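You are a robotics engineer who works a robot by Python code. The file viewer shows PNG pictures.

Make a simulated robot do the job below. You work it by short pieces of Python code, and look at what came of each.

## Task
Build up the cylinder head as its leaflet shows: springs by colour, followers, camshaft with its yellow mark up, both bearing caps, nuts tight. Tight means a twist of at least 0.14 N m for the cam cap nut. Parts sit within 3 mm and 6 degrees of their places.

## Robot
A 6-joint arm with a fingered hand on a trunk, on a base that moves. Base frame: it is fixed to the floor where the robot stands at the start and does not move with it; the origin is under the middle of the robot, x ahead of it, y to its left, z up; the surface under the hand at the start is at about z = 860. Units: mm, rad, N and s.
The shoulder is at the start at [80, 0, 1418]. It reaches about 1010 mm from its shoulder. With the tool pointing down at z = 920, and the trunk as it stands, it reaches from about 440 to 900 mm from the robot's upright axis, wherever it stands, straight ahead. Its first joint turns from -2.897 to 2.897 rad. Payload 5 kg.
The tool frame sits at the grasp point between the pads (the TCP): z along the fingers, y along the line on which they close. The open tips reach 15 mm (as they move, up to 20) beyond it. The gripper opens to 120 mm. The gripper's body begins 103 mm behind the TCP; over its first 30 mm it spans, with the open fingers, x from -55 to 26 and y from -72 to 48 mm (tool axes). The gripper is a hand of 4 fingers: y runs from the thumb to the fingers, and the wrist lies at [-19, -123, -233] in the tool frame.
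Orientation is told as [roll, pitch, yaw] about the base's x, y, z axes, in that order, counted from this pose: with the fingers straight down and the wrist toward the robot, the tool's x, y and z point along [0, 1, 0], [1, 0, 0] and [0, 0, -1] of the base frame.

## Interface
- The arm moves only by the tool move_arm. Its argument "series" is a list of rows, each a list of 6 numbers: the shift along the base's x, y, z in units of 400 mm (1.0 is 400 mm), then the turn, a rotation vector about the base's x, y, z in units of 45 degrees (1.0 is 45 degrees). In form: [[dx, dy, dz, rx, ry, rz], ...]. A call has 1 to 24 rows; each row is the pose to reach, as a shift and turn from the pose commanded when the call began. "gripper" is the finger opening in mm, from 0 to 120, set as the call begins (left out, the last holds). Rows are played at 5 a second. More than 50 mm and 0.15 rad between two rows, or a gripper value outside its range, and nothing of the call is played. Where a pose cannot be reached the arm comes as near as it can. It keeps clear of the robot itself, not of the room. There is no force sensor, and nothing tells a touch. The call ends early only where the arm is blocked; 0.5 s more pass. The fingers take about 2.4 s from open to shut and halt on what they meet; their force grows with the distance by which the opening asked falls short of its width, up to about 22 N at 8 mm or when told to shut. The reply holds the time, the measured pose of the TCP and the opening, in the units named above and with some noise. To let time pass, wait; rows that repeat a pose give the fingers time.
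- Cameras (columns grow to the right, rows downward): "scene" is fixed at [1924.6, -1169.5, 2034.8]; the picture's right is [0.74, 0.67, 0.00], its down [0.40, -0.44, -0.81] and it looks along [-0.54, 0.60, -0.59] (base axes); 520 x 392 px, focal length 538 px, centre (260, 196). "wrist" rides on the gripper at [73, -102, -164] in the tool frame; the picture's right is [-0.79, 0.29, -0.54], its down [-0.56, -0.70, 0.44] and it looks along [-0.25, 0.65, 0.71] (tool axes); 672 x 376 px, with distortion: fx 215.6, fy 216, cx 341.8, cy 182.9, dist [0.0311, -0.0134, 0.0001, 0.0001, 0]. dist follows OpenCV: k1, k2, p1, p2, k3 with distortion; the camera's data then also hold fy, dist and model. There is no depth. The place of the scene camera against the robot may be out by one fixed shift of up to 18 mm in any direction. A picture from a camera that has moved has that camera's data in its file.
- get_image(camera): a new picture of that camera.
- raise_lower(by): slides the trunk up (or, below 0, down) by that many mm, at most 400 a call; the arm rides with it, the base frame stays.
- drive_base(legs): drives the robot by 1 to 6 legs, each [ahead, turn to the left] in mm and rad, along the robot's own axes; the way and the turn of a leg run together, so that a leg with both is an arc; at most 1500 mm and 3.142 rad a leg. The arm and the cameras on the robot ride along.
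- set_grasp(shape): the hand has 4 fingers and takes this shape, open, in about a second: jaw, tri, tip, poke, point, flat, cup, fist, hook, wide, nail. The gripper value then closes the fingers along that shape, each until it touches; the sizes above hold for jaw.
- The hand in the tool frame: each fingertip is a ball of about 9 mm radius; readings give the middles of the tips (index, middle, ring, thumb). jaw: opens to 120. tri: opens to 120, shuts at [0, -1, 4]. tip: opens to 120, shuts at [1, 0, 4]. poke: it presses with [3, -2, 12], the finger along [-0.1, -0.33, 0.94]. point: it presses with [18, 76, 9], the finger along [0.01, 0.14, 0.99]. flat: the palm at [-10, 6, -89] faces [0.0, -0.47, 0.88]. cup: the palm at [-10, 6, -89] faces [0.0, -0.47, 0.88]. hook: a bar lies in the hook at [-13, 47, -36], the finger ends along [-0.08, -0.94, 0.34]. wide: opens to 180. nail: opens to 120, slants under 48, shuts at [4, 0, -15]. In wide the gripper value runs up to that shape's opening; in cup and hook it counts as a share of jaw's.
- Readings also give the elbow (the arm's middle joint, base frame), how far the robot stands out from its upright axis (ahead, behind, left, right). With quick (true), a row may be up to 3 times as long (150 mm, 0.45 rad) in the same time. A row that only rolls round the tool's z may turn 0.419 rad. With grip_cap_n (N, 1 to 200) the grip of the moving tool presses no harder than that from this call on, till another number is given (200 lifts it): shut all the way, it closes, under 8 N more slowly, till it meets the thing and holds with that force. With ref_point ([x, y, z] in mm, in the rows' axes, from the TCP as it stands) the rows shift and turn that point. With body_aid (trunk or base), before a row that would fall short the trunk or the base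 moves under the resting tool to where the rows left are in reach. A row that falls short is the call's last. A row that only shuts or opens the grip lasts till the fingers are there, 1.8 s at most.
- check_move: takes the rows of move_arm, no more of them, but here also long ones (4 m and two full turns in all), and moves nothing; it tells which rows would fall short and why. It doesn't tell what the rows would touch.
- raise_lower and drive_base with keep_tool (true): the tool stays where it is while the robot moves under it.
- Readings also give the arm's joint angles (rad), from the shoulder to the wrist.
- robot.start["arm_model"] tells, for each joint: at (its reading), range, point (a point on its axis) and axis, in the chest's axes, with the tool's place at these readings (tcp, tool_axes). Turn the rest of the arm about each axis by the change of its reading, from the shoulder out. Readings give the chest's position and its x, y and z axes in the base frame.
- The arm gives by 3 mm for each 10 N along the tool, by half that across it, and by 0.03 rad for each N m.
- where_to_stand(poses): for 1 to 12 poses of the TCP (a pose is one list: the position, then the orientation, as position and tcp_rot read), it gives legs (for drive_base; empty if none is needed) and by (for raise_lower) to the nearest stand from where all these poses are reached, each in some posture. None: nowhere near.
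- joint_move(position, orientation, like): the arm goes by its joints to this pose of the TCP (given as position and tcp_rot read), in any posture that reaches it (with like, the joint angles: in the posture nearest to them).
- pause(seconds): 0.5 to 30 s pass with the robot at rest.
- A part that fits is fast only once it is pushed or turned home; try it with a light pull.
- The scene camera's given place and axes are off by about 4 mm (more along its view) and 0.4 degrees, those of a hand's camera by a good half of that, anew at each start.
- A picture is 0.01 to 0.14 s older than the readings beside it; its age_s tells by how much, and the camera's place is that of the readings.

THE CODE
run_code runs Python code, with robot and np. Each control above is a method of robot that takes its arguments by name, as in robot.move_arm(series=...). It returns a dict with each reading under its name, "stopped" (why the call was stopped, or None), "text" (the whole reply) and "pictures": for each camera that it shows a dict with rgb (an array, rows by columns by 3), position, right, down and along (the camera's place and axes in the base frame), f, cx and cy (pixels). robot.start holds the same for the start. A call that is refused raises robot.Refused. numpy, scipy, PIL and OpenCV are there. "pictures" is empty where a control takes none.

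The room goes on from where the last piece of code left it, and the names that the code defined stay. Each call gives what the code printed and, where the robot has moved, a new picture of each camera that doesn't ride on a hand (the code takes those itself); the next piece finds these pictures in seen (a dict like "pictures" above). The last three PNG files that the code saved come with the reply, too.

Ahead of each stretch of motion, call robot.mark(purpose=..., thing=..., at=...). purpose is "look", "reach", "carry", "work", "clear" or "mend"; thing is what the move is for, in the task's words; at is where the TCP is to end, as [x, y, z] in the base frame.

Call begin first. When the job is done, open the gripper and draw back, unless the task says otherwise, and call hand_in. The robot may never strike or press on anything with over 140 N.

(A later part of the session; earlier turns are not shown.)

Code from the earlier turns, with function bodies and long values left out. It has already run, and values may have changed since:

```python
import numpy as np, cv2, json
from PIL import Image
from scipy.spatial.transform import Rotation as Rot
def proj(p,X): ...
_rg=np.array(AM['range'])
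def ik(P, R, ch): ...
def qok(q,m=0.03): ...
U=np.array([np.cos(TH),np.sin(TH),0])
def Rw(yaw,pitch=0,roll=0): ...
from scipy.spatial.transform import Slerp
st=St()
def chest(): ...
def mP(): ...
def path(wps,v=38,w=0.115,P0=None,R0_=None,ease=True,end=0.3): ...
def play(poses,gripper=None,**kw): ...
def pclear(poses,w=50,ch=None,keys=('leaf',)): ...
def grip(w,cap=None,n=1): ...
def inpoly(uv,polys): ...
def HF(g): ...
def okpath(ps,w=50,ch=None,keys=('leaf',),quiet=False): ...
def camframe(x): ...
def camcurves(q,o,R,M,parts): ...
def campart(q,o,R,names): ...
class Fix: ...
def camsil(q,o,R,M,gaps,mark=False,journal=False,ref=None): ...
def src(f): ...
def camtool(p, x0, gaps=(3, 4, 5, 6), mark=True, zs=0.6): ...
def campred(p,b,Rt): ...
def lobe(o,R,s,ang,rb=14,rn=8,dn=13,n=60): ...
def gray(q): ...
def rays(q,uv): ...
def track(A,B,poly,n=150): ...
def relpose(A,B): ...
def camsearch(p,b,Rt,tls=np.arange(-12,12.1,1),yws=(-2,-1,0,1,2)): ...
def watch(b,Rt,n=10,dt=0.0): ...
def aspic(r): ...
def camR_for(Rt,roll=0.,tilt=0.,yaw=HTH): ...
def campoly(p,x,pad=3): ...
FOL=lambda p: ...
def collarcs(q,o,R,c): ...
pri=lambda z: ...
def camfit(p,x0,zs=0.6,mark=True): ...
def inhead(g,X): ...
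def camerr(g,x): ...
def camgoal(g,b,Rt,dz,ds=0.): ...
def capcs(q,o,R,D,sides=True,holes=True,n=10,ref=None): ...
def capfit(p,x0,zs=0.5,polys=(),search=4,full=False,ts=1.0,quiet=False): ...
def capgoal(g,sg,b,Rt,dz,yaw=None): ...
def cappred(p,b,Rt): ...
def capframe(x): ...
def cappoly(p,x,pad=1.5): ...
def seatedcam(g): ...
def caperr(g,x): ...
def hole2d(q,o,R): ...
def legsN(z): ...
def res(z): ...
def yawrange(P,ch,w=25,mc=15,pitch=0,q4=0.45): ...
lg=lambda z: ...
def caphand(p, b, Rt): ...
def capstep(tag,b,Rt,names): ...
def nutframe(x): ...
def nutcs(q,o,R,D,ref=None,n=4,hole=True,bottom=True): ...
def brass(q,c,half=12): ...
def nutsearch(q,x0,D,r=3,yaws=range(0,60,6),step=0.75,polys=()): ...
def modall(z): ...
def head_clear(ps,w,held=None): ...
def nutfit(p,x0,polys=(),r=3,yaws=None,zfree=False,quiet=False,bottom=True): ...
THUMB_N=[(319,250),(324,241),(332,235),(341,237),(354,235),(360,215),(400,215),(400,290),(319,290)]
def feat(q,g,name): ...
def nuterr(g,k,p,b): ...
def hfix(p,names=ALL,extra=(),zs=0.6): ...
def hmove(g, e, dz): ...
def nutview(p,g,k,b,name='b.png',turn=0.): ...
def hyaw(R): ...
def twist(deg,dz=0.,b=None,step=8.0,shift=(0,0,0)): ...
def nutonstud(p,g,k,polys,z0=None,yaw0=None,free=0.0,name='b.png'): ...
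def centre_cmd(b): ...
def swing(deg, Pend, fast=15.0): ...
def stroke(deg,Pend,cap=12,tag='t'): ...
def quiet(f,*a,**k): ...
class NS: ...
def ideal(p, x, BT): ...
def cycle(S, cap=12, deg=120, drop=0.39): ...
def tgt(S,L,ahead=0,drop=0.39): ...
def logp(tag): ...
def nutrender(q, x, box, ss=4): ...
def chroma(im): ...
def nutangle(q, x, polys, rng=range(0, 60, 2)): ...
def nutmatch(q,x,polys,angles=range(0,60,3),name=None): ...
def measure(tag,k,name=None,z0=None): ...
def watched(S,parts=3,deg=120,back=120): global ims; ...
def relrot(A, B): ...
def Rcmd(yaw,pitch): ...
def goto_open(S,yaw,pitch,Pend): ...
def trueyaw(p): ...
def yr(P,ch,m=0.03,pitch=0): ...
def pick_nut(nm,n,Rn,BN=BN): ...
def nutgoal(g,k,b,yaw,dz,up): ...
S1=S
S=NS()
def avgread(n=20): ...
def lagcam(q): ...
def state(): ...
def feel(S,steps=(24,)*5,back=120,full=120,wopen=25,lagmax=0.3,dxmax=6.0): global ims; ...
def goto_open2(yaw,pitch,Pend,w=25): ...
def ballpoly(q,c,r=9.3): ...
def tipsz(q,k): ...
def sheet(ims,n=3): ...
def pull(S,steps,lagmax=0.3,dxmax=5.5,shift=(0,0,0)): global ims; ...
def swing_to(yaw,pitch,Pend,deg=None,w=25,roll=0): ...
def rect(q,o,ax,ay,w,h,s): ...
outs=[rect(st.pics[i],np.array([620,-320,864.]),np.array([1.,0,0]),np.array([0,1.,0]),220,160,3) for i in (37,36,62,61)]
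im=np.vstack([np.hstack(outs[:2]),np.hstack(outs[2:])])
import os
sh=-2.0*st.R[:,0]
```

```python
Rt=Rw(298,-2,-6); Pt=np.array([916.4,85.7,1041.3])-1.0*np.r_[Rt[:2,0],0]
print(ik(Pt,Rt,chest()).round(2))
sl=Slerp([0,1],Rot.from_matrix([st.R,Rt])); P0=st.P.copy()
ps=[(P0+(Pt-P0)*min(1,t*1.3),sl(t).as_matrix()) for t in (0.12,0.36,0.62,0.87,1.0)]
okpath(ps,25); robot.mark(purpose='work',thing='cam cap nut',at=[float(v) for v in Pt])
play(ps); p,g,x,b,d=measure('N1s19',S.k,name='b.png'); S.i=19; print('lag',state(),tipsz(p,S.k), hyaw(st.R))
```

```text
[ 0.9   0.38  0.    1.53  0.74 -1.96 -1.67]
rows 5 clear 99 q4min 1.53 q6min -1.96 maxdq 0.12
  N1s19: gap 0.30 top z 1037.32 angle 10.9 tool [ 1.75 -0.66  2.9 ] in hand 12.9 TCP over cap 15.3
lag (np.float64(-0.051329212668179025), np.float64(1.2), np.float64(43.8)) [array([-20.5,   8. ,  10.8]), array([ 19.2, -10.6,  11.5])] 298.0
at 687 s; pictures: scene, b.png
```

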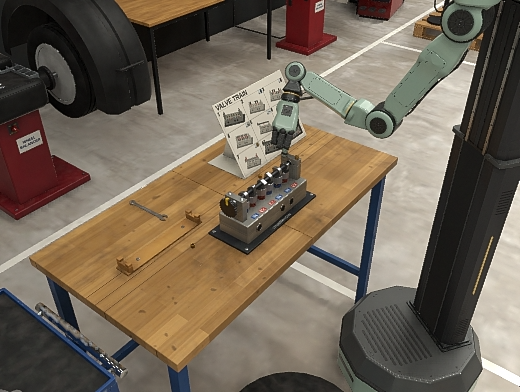

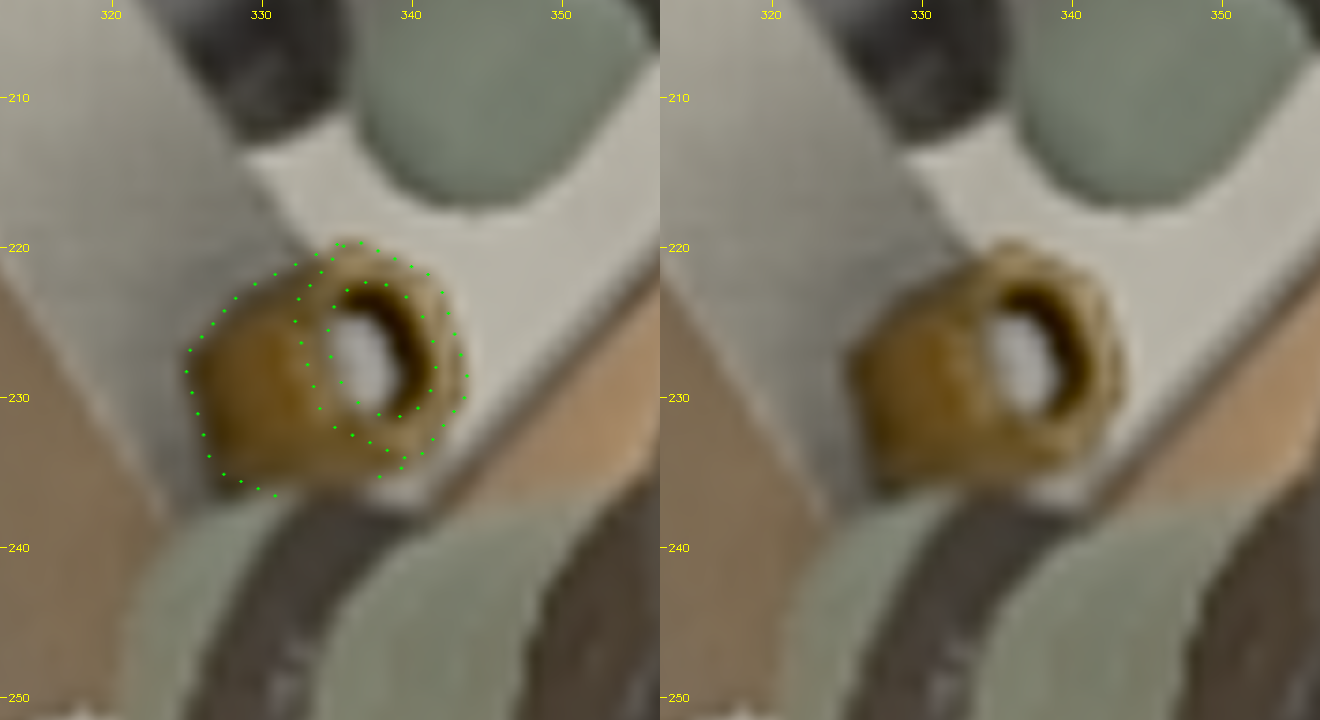

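```python
ims=[]; grip(0,cap=16); q=logp('N1c19'); print('     tips on cap',tipsz(q,S.k))
play(twist(-20,0,b=np.array([1.7,0,0]))); q=logp('N1p19_20'); print('     tips on cap',tipsz(q,S.k)); sheet(ims,2)
```

```text
N1c19 tips [ 1.2 11.5  5.2] [  0.4 -15.5   3.3] w 10.2 yaw 297.83 yaw err -0.17 err [ 1.8  0.2 -1.1]
     tips on cap [array([-11.6,   4.4,  10. ]), array([12.9, -7.1, 11.1])]
N1p19_20 tips [ 2.4 10.5  4.9] [ -3.3 -14.9   3.8] w 8.5 yaw 278.01 yaw err 0.01 err [ 3.2  1.1 -2.1]
     tips on cap [array([-11.8,   2.7,   9.5]), array([13.2, -4.6, 10.3])]
at 689 s; pictures: scene, a.png
```

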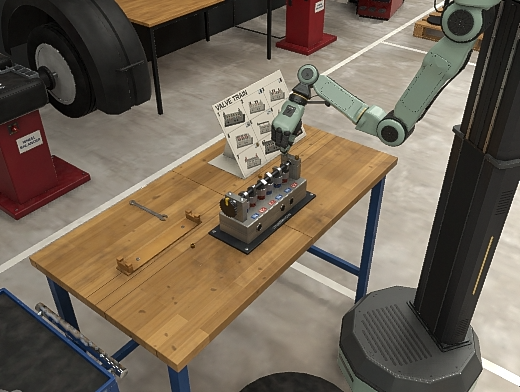

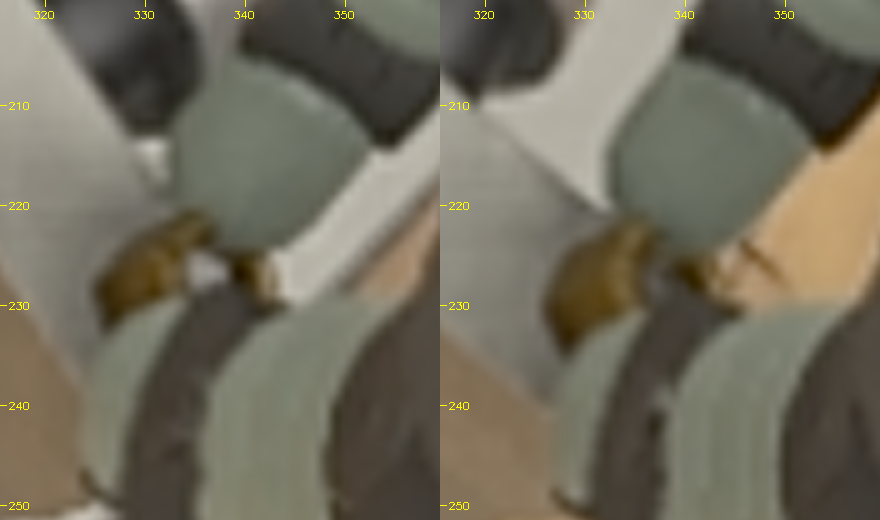

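```python
play(twist(-9,0,b=np.array([1.7,0,0]),shift=(0,0,0.2)),gripper=0,grip_cap_n=200); q=logp('N1p19_29'); print('     tips on cap',tipsz(q,S.k)); sheet(ims,3)
```

```text
N1p19_29 tips [2.8 6.1 2.8] [-1.4 -5.7 -0.4] w 8.4 yaw 269.01 yaw err 0.01 err [1.1 0.6 5.1]
     tips on cap [array([-6.9, -0.4, 18.3]), array([ 5.3, -3.2, 21.5])]
at 691 s; pictures: scene, a.png
```

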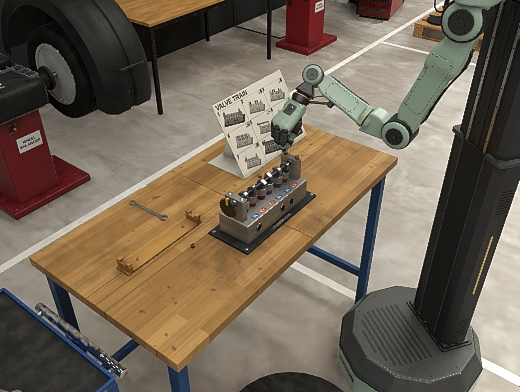

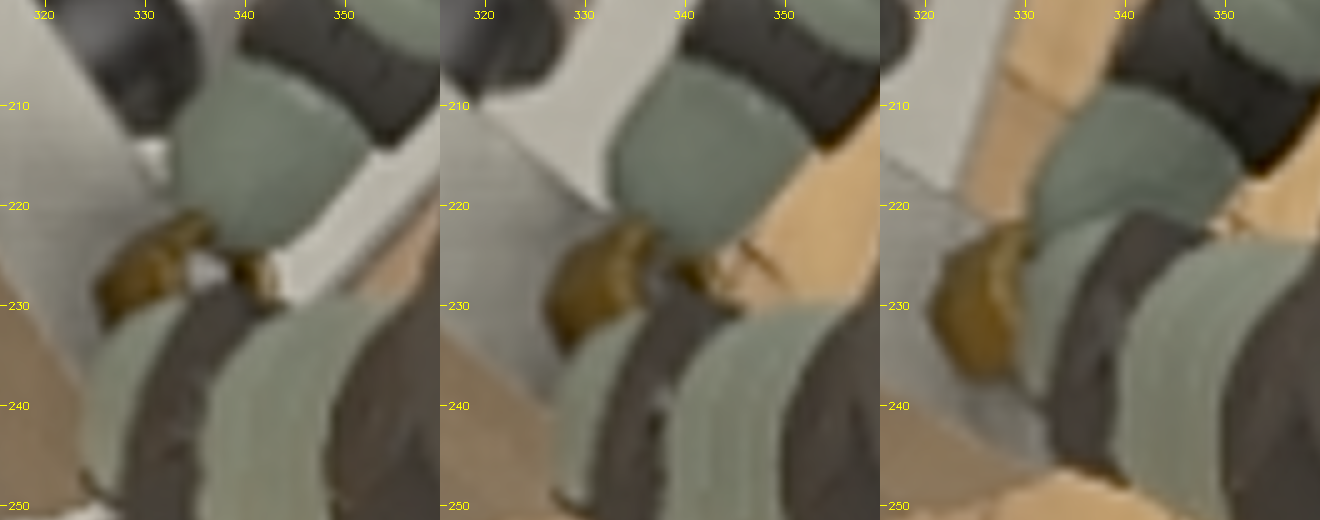

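```python
grip(25); print(state(), mP()-st.P); p,g,x,b,d=measure('N1o19',S.k,name='b.png')
```

```text
(np.float64(0.07159791273835481), np.float64(1.2), np.float64(45.2)) [ 2.27  1.14 -2.3 ]
  N1o19: gap -0.32 top z 1036.10 angle 0.4 tool [ 1.29 -0.47  2.97] in hand -28.7 TCP over cap 14.7
at 692 s; pictures: scene, b.png
```

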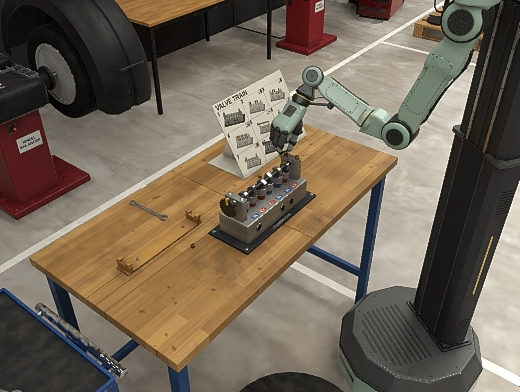

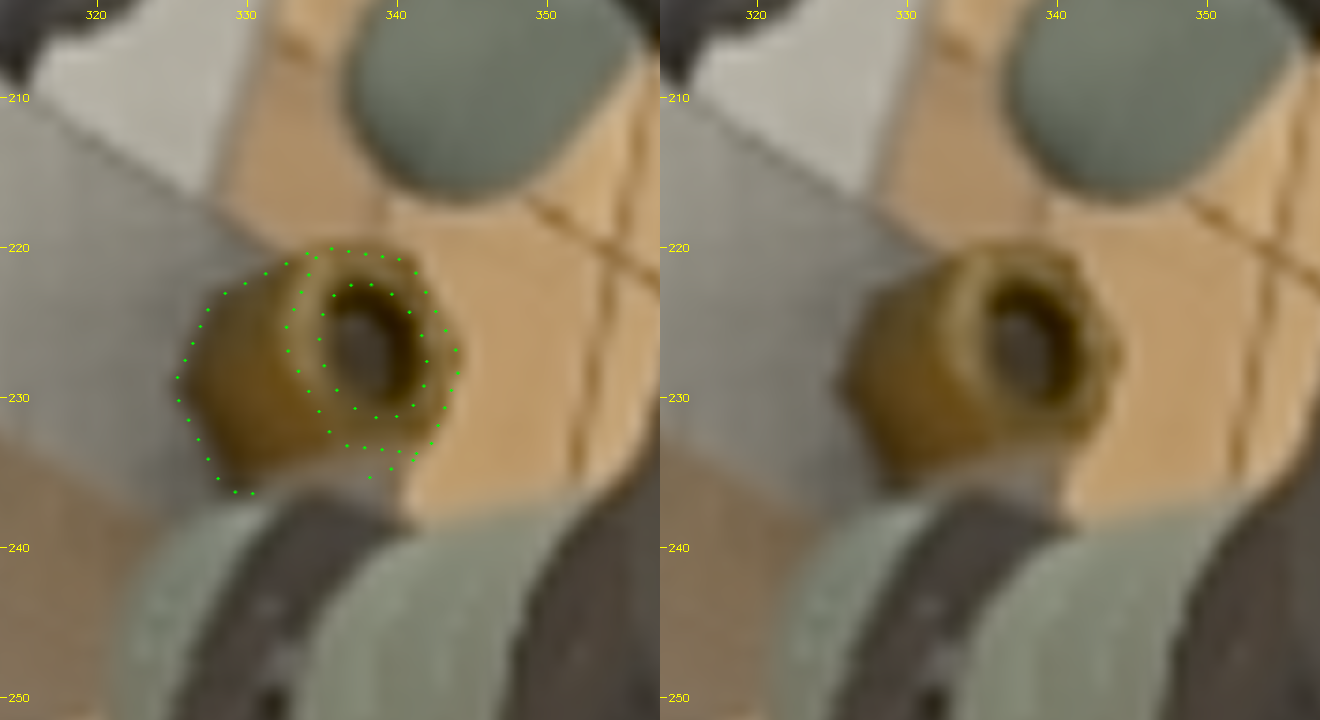

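```python
def regrip(Rt,Pt,n=None,w=25):
    sl=Slerp([0,1],Rot.from_matrix([st.R,Rt])); P0=st.P.copy(); ang=np.degrees(Rot.from_matrix(Rt@st.R.T).magnitude())
    n=max(3,int(np.ceil(ang/7.8))+1); wt=np.ones(n); wt[[0,-1]]=0.5; f=np.clip(np.cumsum(wt)/wt.sum(),0,1)
    ps=[(P0+(Pt-P0)*t,sl(t).as_matrix()) for t in f]; assert min(pclear(ps,w))>0 and all(qok(ik(a,b_,chest())) for a,b_ in ps); return play(ps)
Rt=Rw(294,-4,-3); Pt=np.array([916.4,85.7,1039.8])-1.2*np.r_[Rt[:2,0],0]
regrip(Rt,Pt); p,g,x,b,d=measure('N1s20',S.k,name='b.png'); S.i=20; print('lag',state(),tipsz(p,S.k))
```

```text
N1s20: gap -0.50 top z 1036.99 angle 2.5 tool [ 2.19 -0.93  1.93] in hand 8.6 TCP over cap 13.5
lag (np.float64(-0.11932955809697887), np.float64(1.2), np.float64(45.2)) [array([-22.2,   6.8,  10.1]), array([20. , -9.6,  8.9])]
at 693 s; pictures: scene, b.png
```

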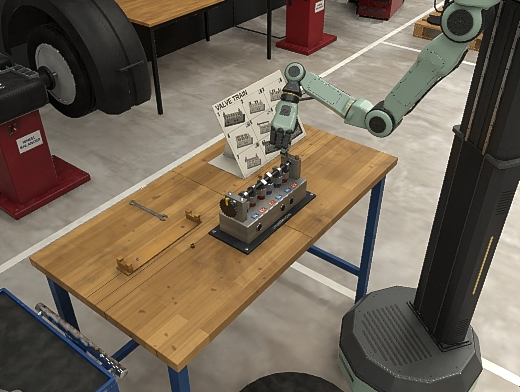

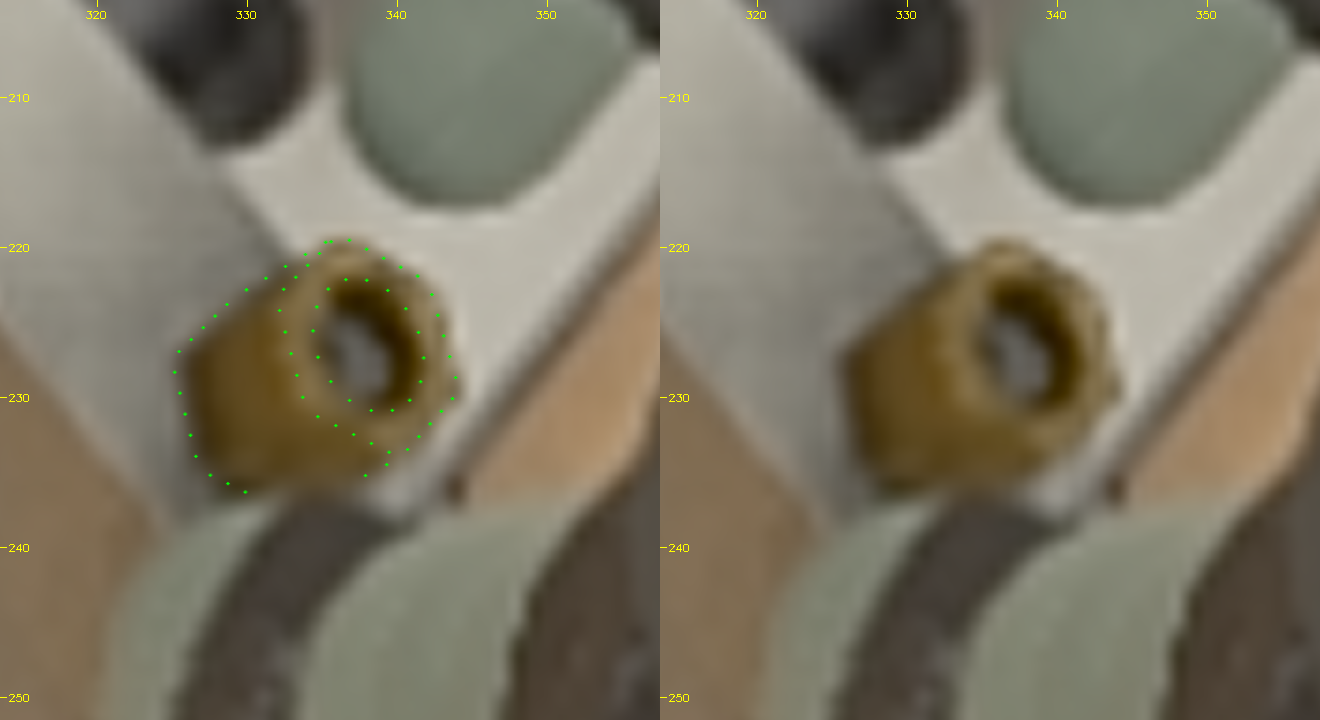

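```python
def balls(q,k,ang):
    # direction of each ball from the nut's axis, and how far it has come along its flat (clockwise positive)
    out=[]
    for t in tipsz(q,k):
        di=4+np.degrees(np.arctan2(t[0],t[1])); r=np.hypot(t[0],t[1]); a=(ang-di+20)%60-20; out.append((round(di%360,1),round(r,1),'u',round(r*np.sin(np.radians(a)),1),'z',t[2]))
    return [tuple(float(v) if not isinstance(v,str) else v for v in o) for o in out]
ims=[]; grip(0,cap=200); q=logp('N1c20'); print('    ',balls(q,S.k,1.5))
play(twist(-22,0,b=np.array([2.0,0,0]),shift=(-0.2,0,-0.2))); q=logp('N1p20_22'); print('    ',balls(q,S.k,1.5)); sheet(ims,2)
```

```text
N1c20 tips [2.9 9.8 4.7] [  0.3 -14.8   2.9] w 7.4 yaw 293.54 yaw err -0.46 err [ 2.3  0.2 -1.1]
     [(298.9, 10.9, 'u', 0.5, 'z', 8.9), (119.6, 13.9, 'u', 0.4, 'z', 9.2)]
N1p20_22 tips [2.9 9.8 4.7] [ -3.8 -15.3   2.9] w 6.4 yaw 272.11 yaw err 0.11 err [ 3.7 -0.8 -1.6]
     [(284.3, 11.8, 'u', 3.5, 'z', 8.7), (108.6, 14.3, 'u', 3.2, 'z', 9.1)]
at 696 s; pictures: scene, a.png
```

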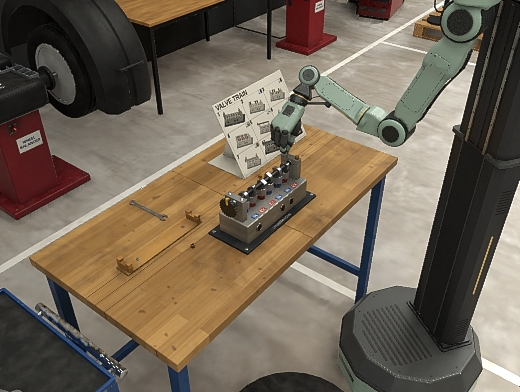

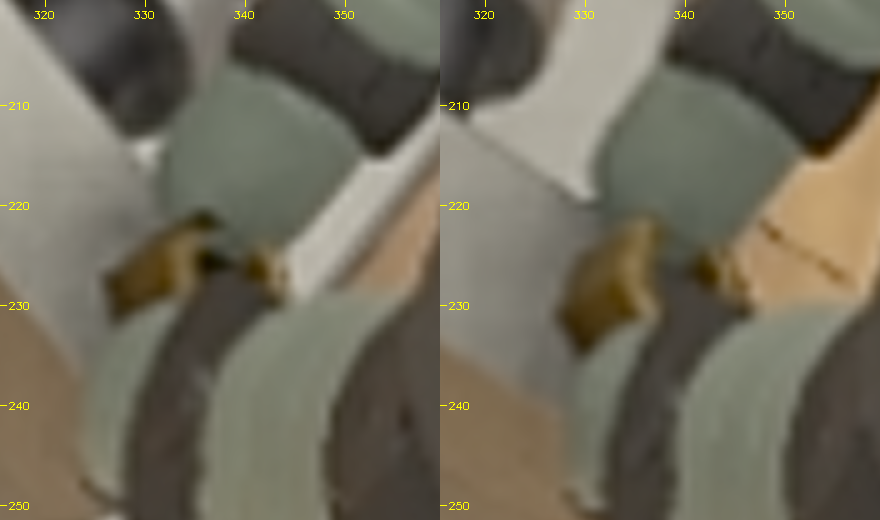

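```python
play(twist(-7,0,b=np.array([2.0,0,0]),shift=(-0.1,0,-0.1))); q=logp('N1p20_29'); print('    ',balls(q,S.k,1.5)); sheet(ims,3)
```

```text
N1p20_29 tips [2.9 9.8 4.7] [ -3.1 -15.9   2.8] w 6.3 yaw 265.29 yaw err 0.29 err [ 3.4 -1.  -1.4]
     [(276.9, 11.7, 'u', 4.9, 'z', 8.7), (99.1, 14.8, 'u', 5.6, 'z', 9.2)]
at 697 s; pictures: scene, a.png
```

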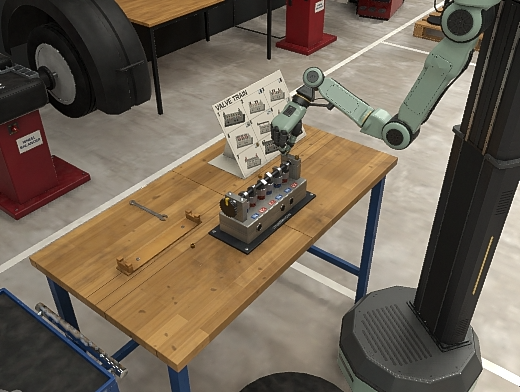

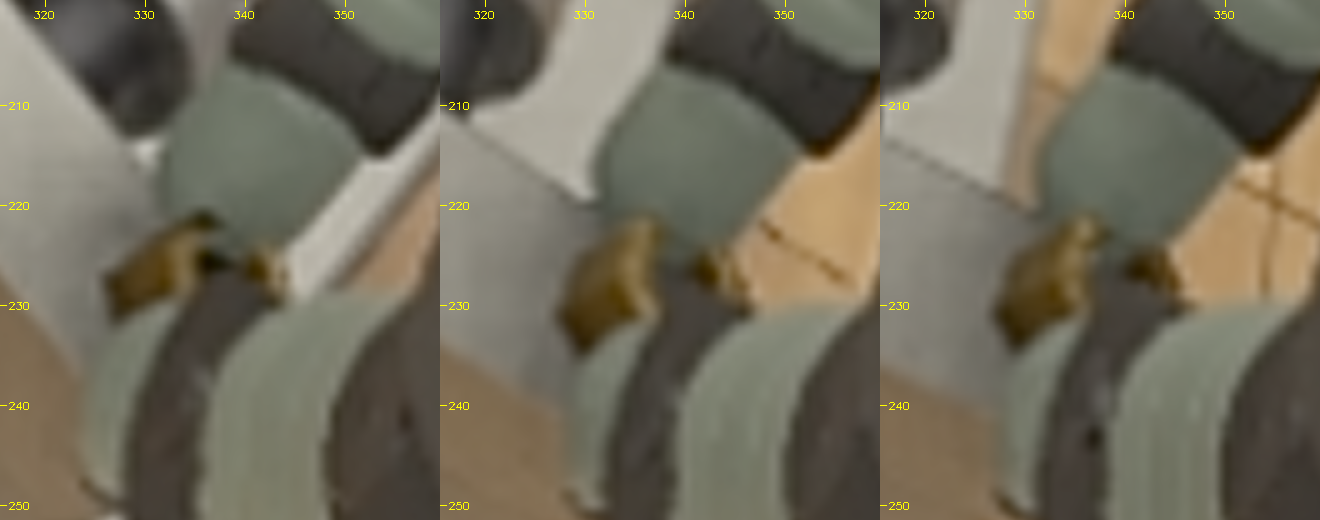

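```python
play(twist(-7,0,b=np.array([2.0,0,0]),shift=(-0.1,0,-0.1))); q=logp('N1p20_36'); print('    ',balls(q,S.k,-5)); sheet(ims,2)
```

```text
N1p20_36 tips [ 1.9 10.6  5.5] [  3.3 -13.1   1.6] w 6.3 yaw 257.78 yaw err -0.22 err [-4.9  2.  -0.1]
     [(224.8, 12.5, 'u', 2.2, 'z', 8.5), (99.6, 14.5, 'u', 3.9, 'z', 10.5)]
at 698 s; pictures: scene, a.png
```

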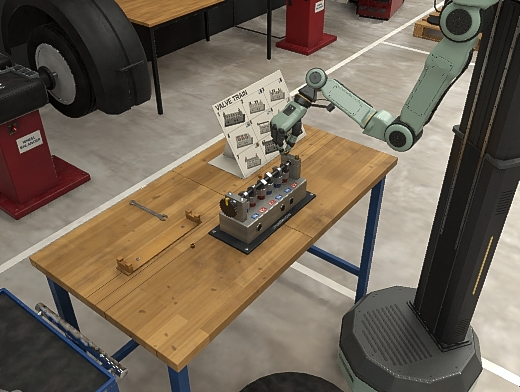

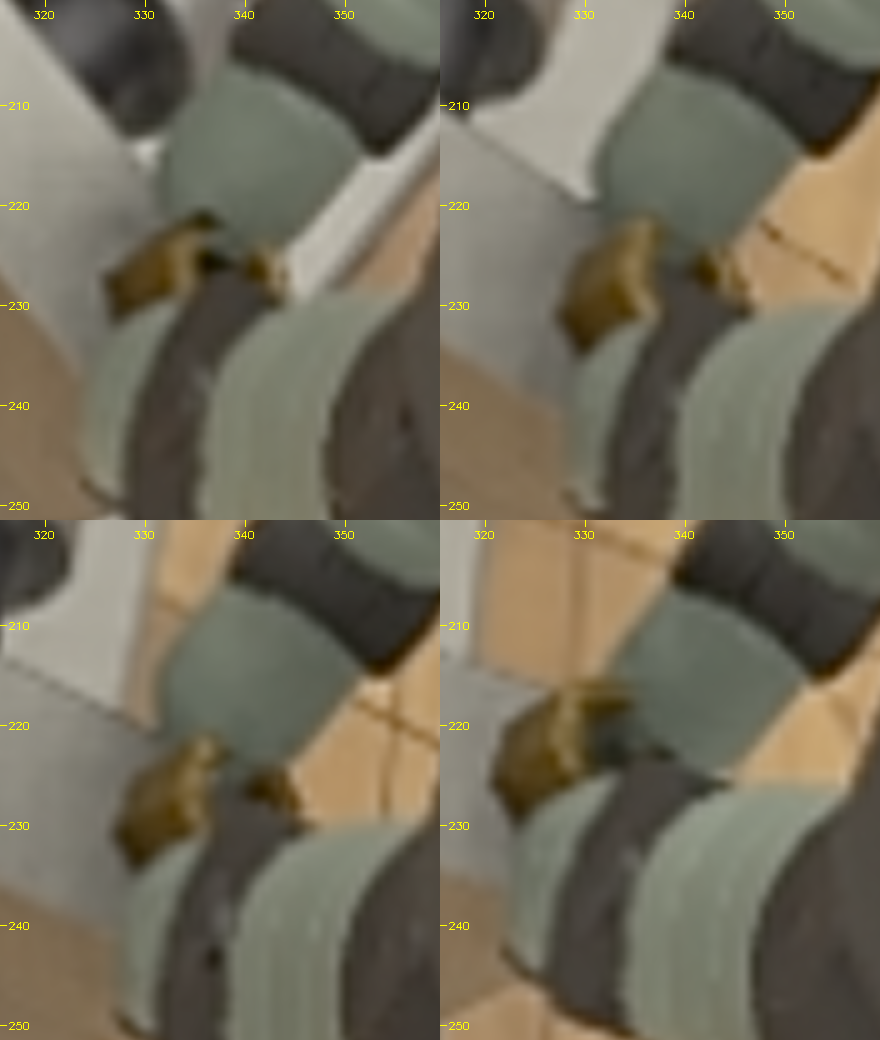

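```python
grip(25); print(state(), mP()-st.P); p,g,x,b,d=measure('N1o20',S.k,name='b.png')
def other(p,g,k,z0=None):
    x,b,d=quiet(nutonstud,p,g,k,[THUMB_N],name=None,z0=z0); a=nutmatch(p,x,[THUMB_N],angles=range(0,60,5))[0]; return round(d[0],2),round(a,1)
for tag in ('N1o11','N1o12','N1o13','N1o14','N1o17','N1o20','N1s17','N1o16','N1o10'):
    q_=[a for a in st.pics if a['tag']==tag][-1]; gg=quiet(hfix,q_); u=proj(q_,HF(gg)(150,24,88))[0]
    if not inpoly(u[None],[THUMB_N])[0]: print(tag,u.round(),'first nut (gap, angle)',other(q_,gg,(1,1)))
```

```text
(np.float64(0.013512466713450522), np.float64(0.10000000000000009), np.float64(44.7)) [ 1.92 -0.24 -0.7 ]
  N1o20: gap -0.06 top z 1037.28 angle 51.9 tool [ 1.58 -0.74  1.3 ] in hand -26.1 TCP over cap 13.3
N1o11 [309. 267.] first nut (gap, angle) (np.float64(-0.85), np.float64(5.5))
N1o12 [296. 248.] first nut (gap, angle) (np.float64(-0.25), np.float64(5.8))
N1o13 [299. 252.] first nut (gap, angle) (np.float64(-0.68), np.float64(4.4))
N1o14 [302. 260.] first nut (gap, angle) (np.float64(-1.11), np.float64(4.2))
N1o20 [291. 212.] first nut (gap, angle) (np.float64(0.4), np.float64(6.4))
N1s17 [290. 227.] first nut (gap, angle) (np.float64(-0.66), np.float64(5.0))
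at 700 s; pictures: scene, b.png
```

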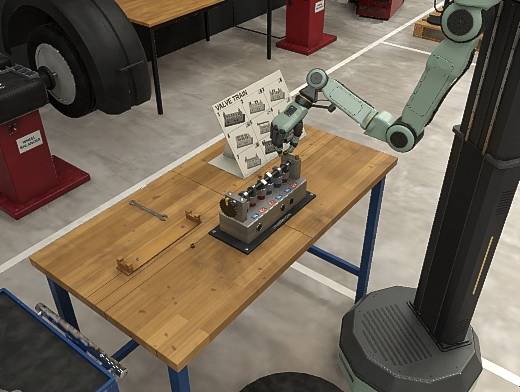

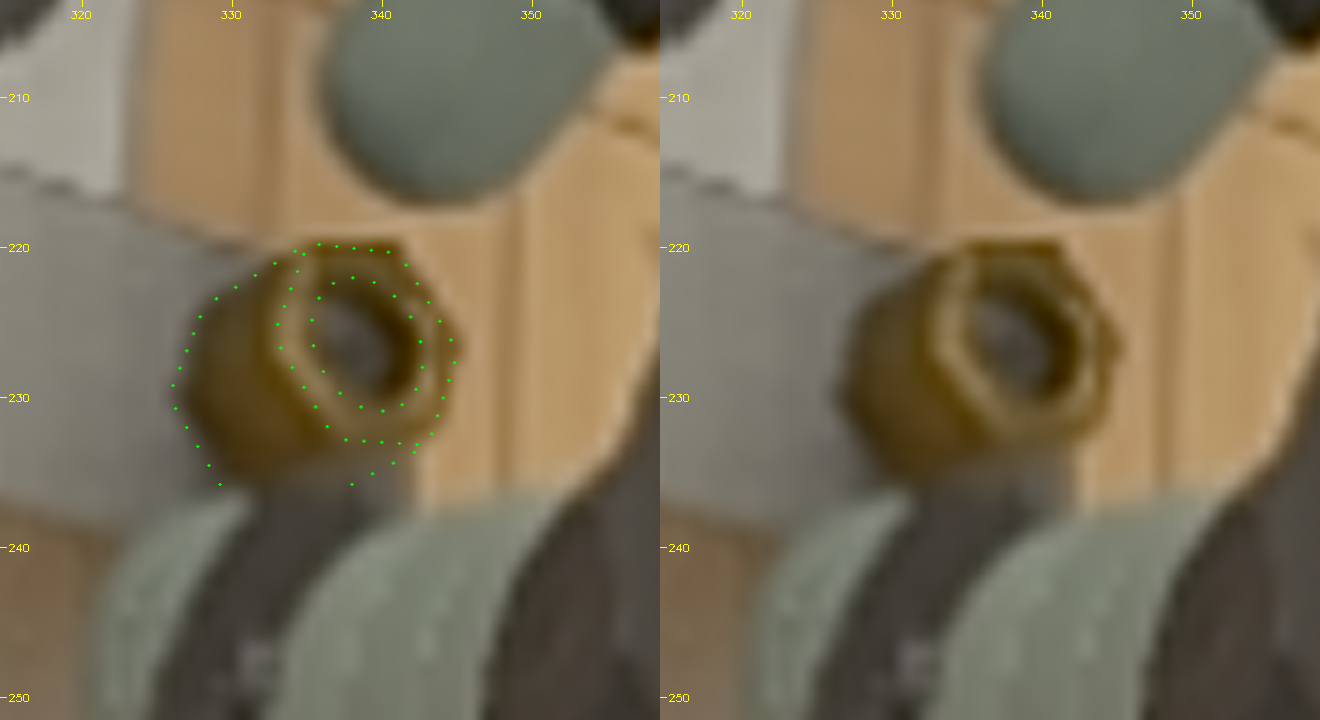

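```python
SN1=S; FIN={(1,-1):51.9}
Pb=np.array([916.4,85.7,1039.8])+48*U
for rol in (-3,-5,-7,-9): print(rol, ik(Pb,Rw(296.5,-4,rol),chest()).round(2))
print(U,_rg[5])
```

```text
-3 [ 0.9   0.28  0.    1.66  0.78 -2.01 -1.58]
-5 [ 0.9   0.27  0.    1.68  0.78 -1.99 -1.6 ]
-7 [ 0.91  0.25  0.    1.71  0.79 -1.98 -1.62]
-9 [ 0.92  0.23  0.    1.73  0.79 -1.96 -1.64]
[1.   0.07 0.  ] [-2.01  2.01]
at 700 s; pictures: none, as the robot has not moved
```

```python
Rt=Rw(293,-4,-6); Pt=Pb-1.2*np.r_[Rt[:2,0],0]+[0,0,0.3]
ps=path([(st.P+[4,0,7],None if False else Rw(263,-4,-3)),(Pt+[-8,0,7],Rw(286,-4,-5.5)),(Pt,Rt)],v=14,w=0.13)
okpath(ps,25); assert all(qok(ik(a,b_,chest())) for a,b_ in ps); print(head_clear(ps,25))
robot.mark(purpose='reach',thing='cam cap nut',at=[float(v) for v in Pt])
play(ps); S=S1; S.nm='N2'; S.i=20
p,g,x,b,d=measure('N2s20',S.k,name='b.png'); print('lag',state(),tipsz(p,S.k))
```

```text
rows 7 clear 93 q4min 1.72 q6min -1.95 maxdq 0.1
[3, 3, 5, 5, 3, 2, 2]
  N2s20: gap -0.69 top z 1036.71 angle 7.6 tool [ 2.11 -1.29  2.7 ] in hand 14.7 TCP over cap 14.2
lag (np.float64(-0.15065358933247808), np.float64(0.7000000000000001), np.float64(45.3)) [array([-22.5,   6.3,  10.5]), array([20.2, -8.8,  8.4])]
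at 701 s; pictures: scene, b.png
```

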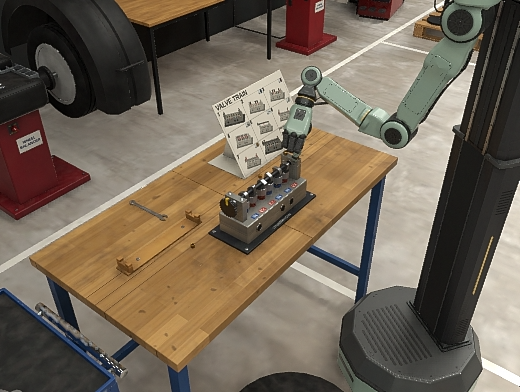

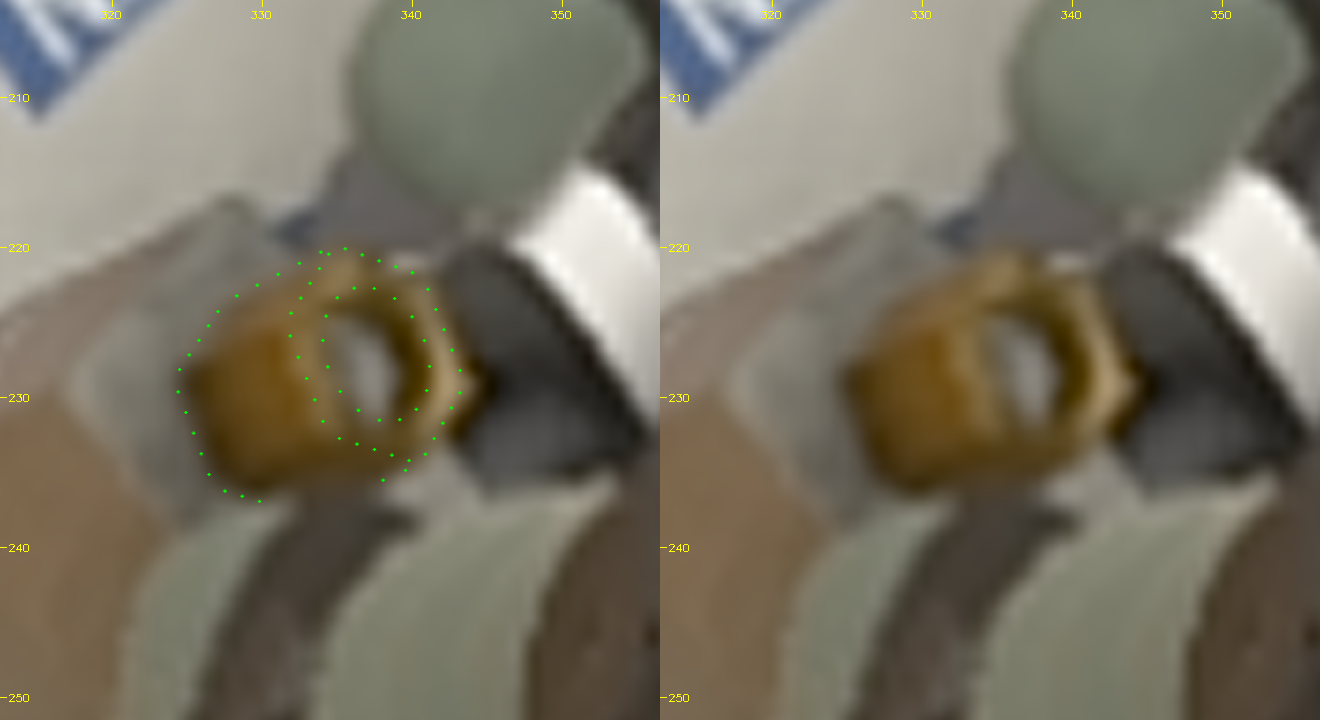

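```python
robot.mark(purpose='work',thing='cam cap nut',at=[float(v) for v in st.P+[0,0,-0.8]])
ims=[]; Pc=st.P+[0,0,-0.8]+0.2*st.R[:,0]
play([(Pc,st.R),(Pc,st.R)],gripper=0,grip_cap_n=200); q=logp('N2c20'); print('    ',balls(q,S.k,6), st.last['time'])
if state()[2]<30:
    play(twist(-18,0,b=np.array([2.0,0,0]),shift=(-0.2,0,-0.2))); q=logp('N2p20_18'); print('    ',balls(q,S.k,6))
sheet(ims,2)
```

```text
N2c20 tips [ 3.2 11.1  4.1] [ -1.2 -15.3   3. ] w 7.3 yaw 292.73 yaw err -0.27 err [2.3 0.7 0.4]
     [(298.9, 12.1, 'u', 1.5, 'z', 10.3), (124.2, 14.7, 'u', 0.5, 'z', 10.0)] 703.0
N2p20_18 tips [ 3.2 11.1  4.1] [ -2.  -13.6   3.1] w 6.8 yaw 274.8 yaw err -0.2 err [2.7 0.3 0.3]
     [(283.6, 12.0, 'u', 4.6, 'z', 10.0), (109.3, 13.3, 'u', 3.8, 'z', 9.8)]
at 704 s; pictures: scene, a.png
```

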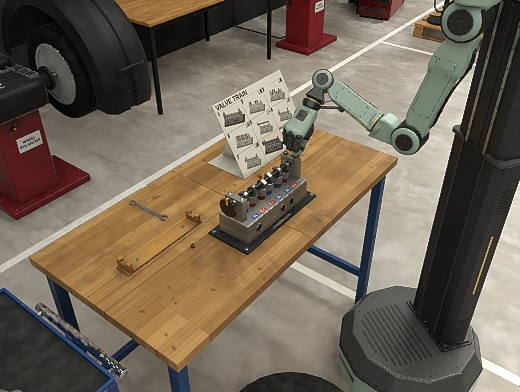

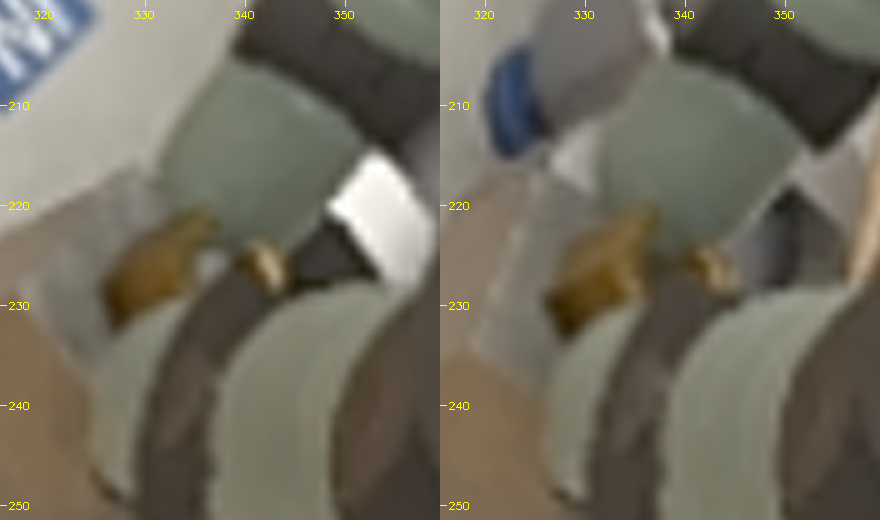

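```python
def hard(S,a,dz=-0.1,ang=0):
    play(twist(-a,0,b=np.array([2.0,0,0]),shift=(-0.01*a,0,dz))); S.pull=getattr(S,'pull',0)+a; q=logp(f'{S.nm}p{S.i}_{S.pull}'); print('    ',balls(q,S.k,ang),'dx',round(state()[1],1)); sheet(ims,3); return q
S.pull=18; q=hard(S,10,-0.7,-5)
```

```text
N2p20_28 tips [ 3.2 11.1  4.1] [ -3.2 -14.1   2.5] w 7.0 yaw 265.35 yaw err 0.35 err [ 3.1 -0.3  1. ]
     [(275.0, 11.6, 'u', 4.0, 'z', 10.0), (102.4, 14.5, 'u', 3.2, 'z', 10.4)] dx 6.4
at 705 s; pictures: scene, a.png
```

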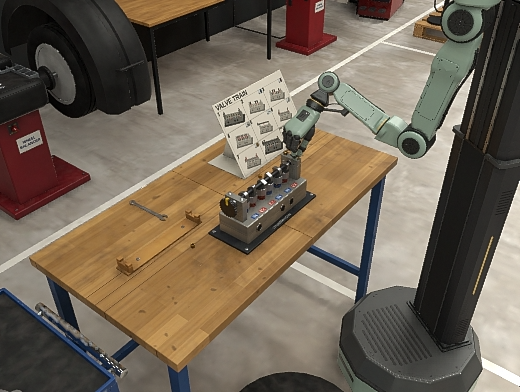

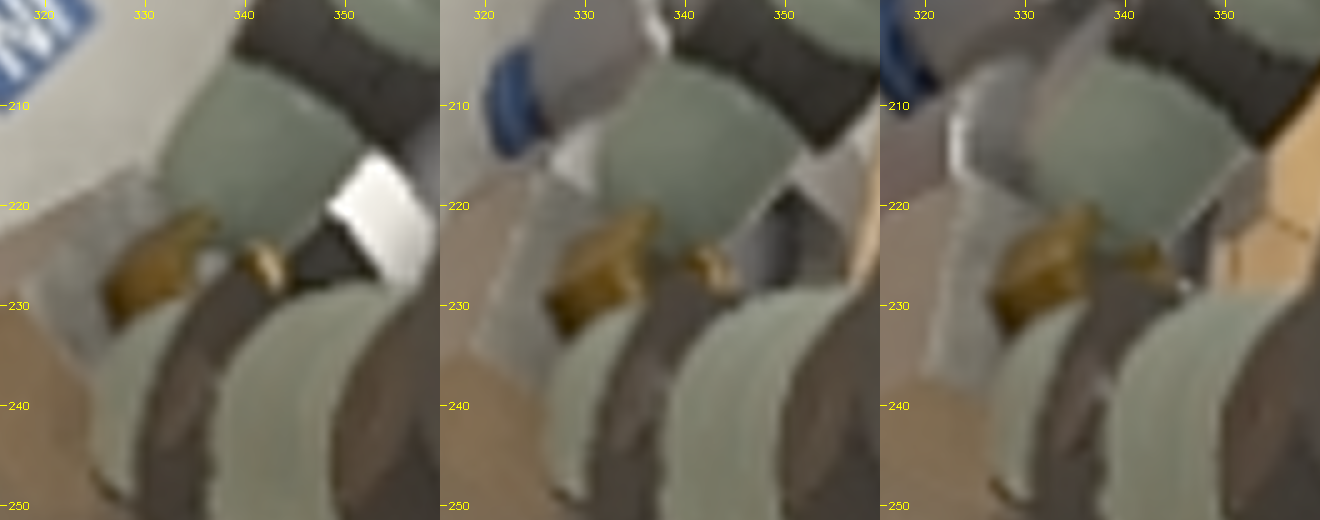

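```python
q=hard(S,6,-0.2,-12)
```

```text
N2p20_34 tips [ 3.2 11.1  4.1] [ -2.  -15.4   4. ] w 7.0 yaw 259.39 yaw err 0.39 err [ 1.1 -0.4  1.6]
     [(264.2, 11.8, 'u', 4.7, 'z', 10.5), (95.1, 15.3, 'u', 3.4, 'z', 9.4)] dx 5.2
at 706 s; pictures: scene, a.png
```

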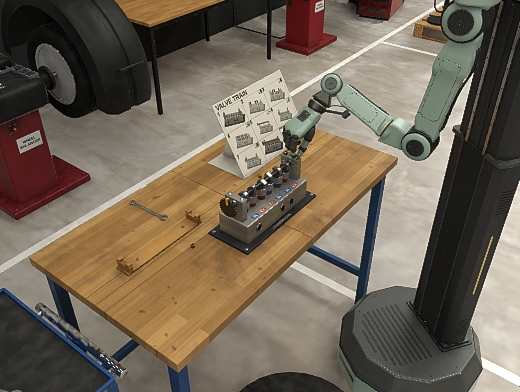

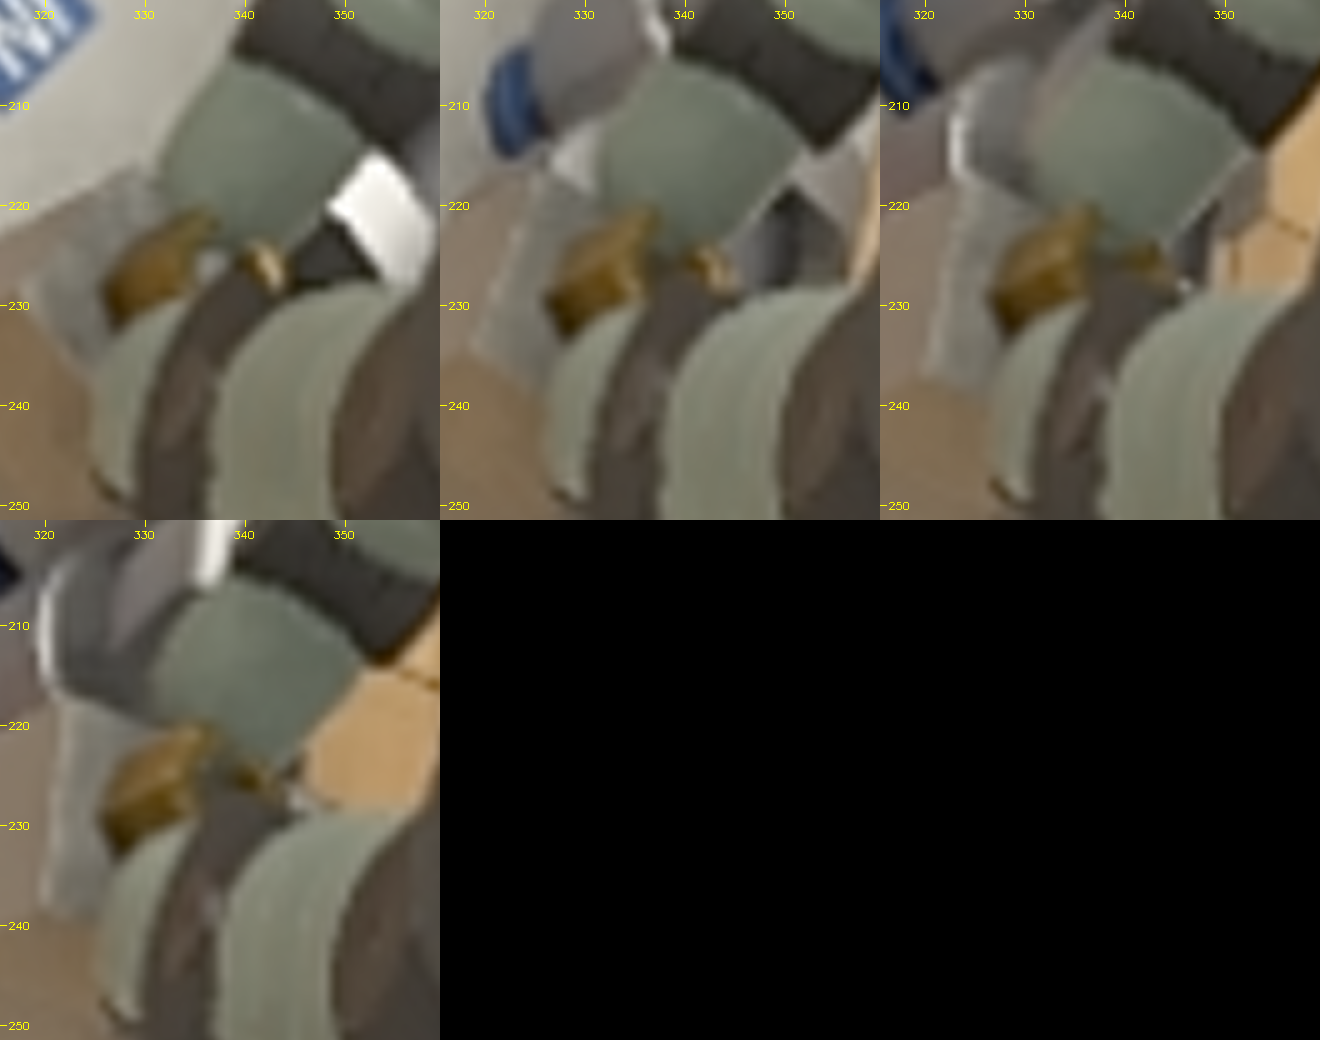

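```python
def hard(S,a,dz=-0.1,ang=0,sx=0.):
    play(twist(-a,0,b=np.array([2.0,0,0]),shift=np.array([-0.01*a,0,dz])+sx*np.r_[st.R[:2,0],0])); S.pull=getattr(S,'pull',0)+a; q=logp(f'{S.nm}p{S.i}_{S.pull}'); print('    ',balls(q,S.k,ang),'dx',round(state()[1],1)); sheet(ims,3); return q
q=hard(S,7,-0.1,-20,sx=0.7)
```

```text
N2p20_41 tips [ 2.  11.   5.2] [  1.  -12.5   2.8] w 7.6 yaw 252.17 yaw err 0.17 err [-3.2  2.5  0.6]
     [(228.0, 12.1, 'u', -1.7, 'z', 8.8), (96.5, 13.8, 'u', 0.8, 'z', 9.6)] dx 1.0
at 707 s; pictures: scene, a.png
```

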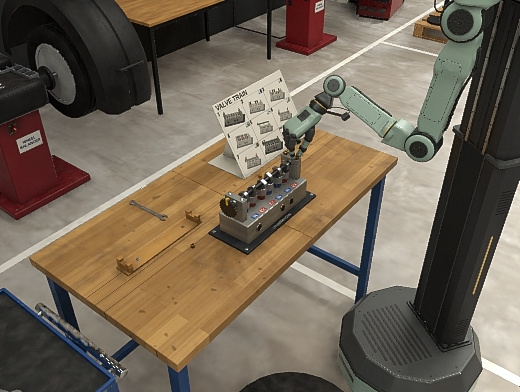

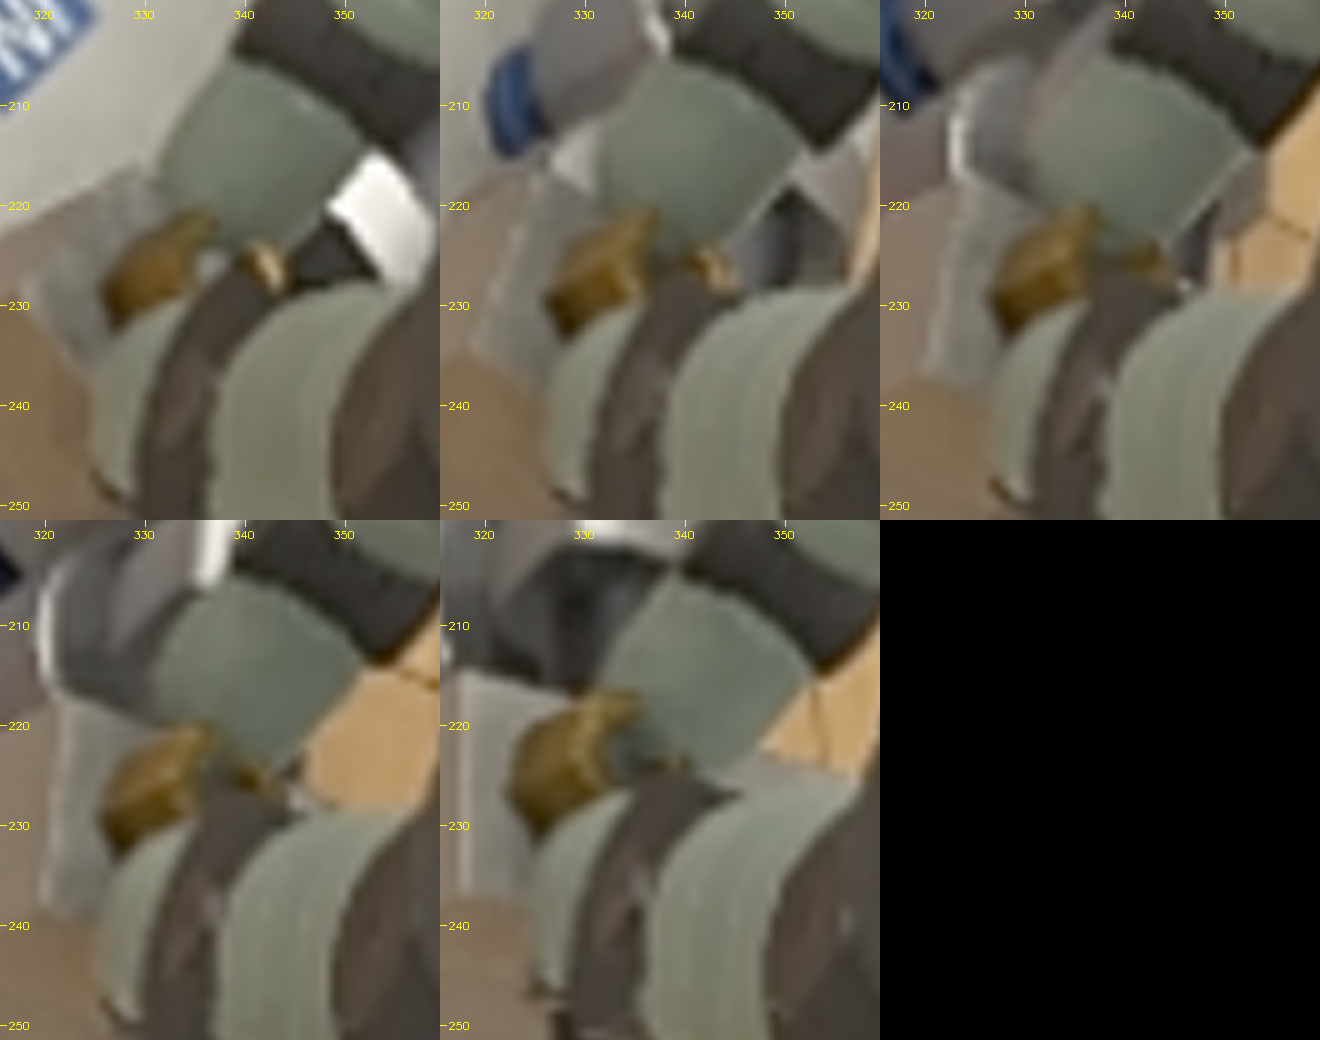

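```python
grip(25); print(state(), mP()-st.P); p,g,x,b,d=measure('N2o20',S.k,name='b.png')
u=proj(p,HF(g)(150,-24,88))[0]; print(u)
```

```text
(np.float64(0.1693429563790687), np.float64(1.7), np.float64(45.4)) [ 2.04 -0.7  -0.98]
  N2o20: gap -0.61 top z 1036.73 angle 48.5 tool [1.3  0.37 0.26] in hand -23.7 TCP over cap 11.7
[372.92 234.92]
at 709 s; pictures: scene, b.png
```

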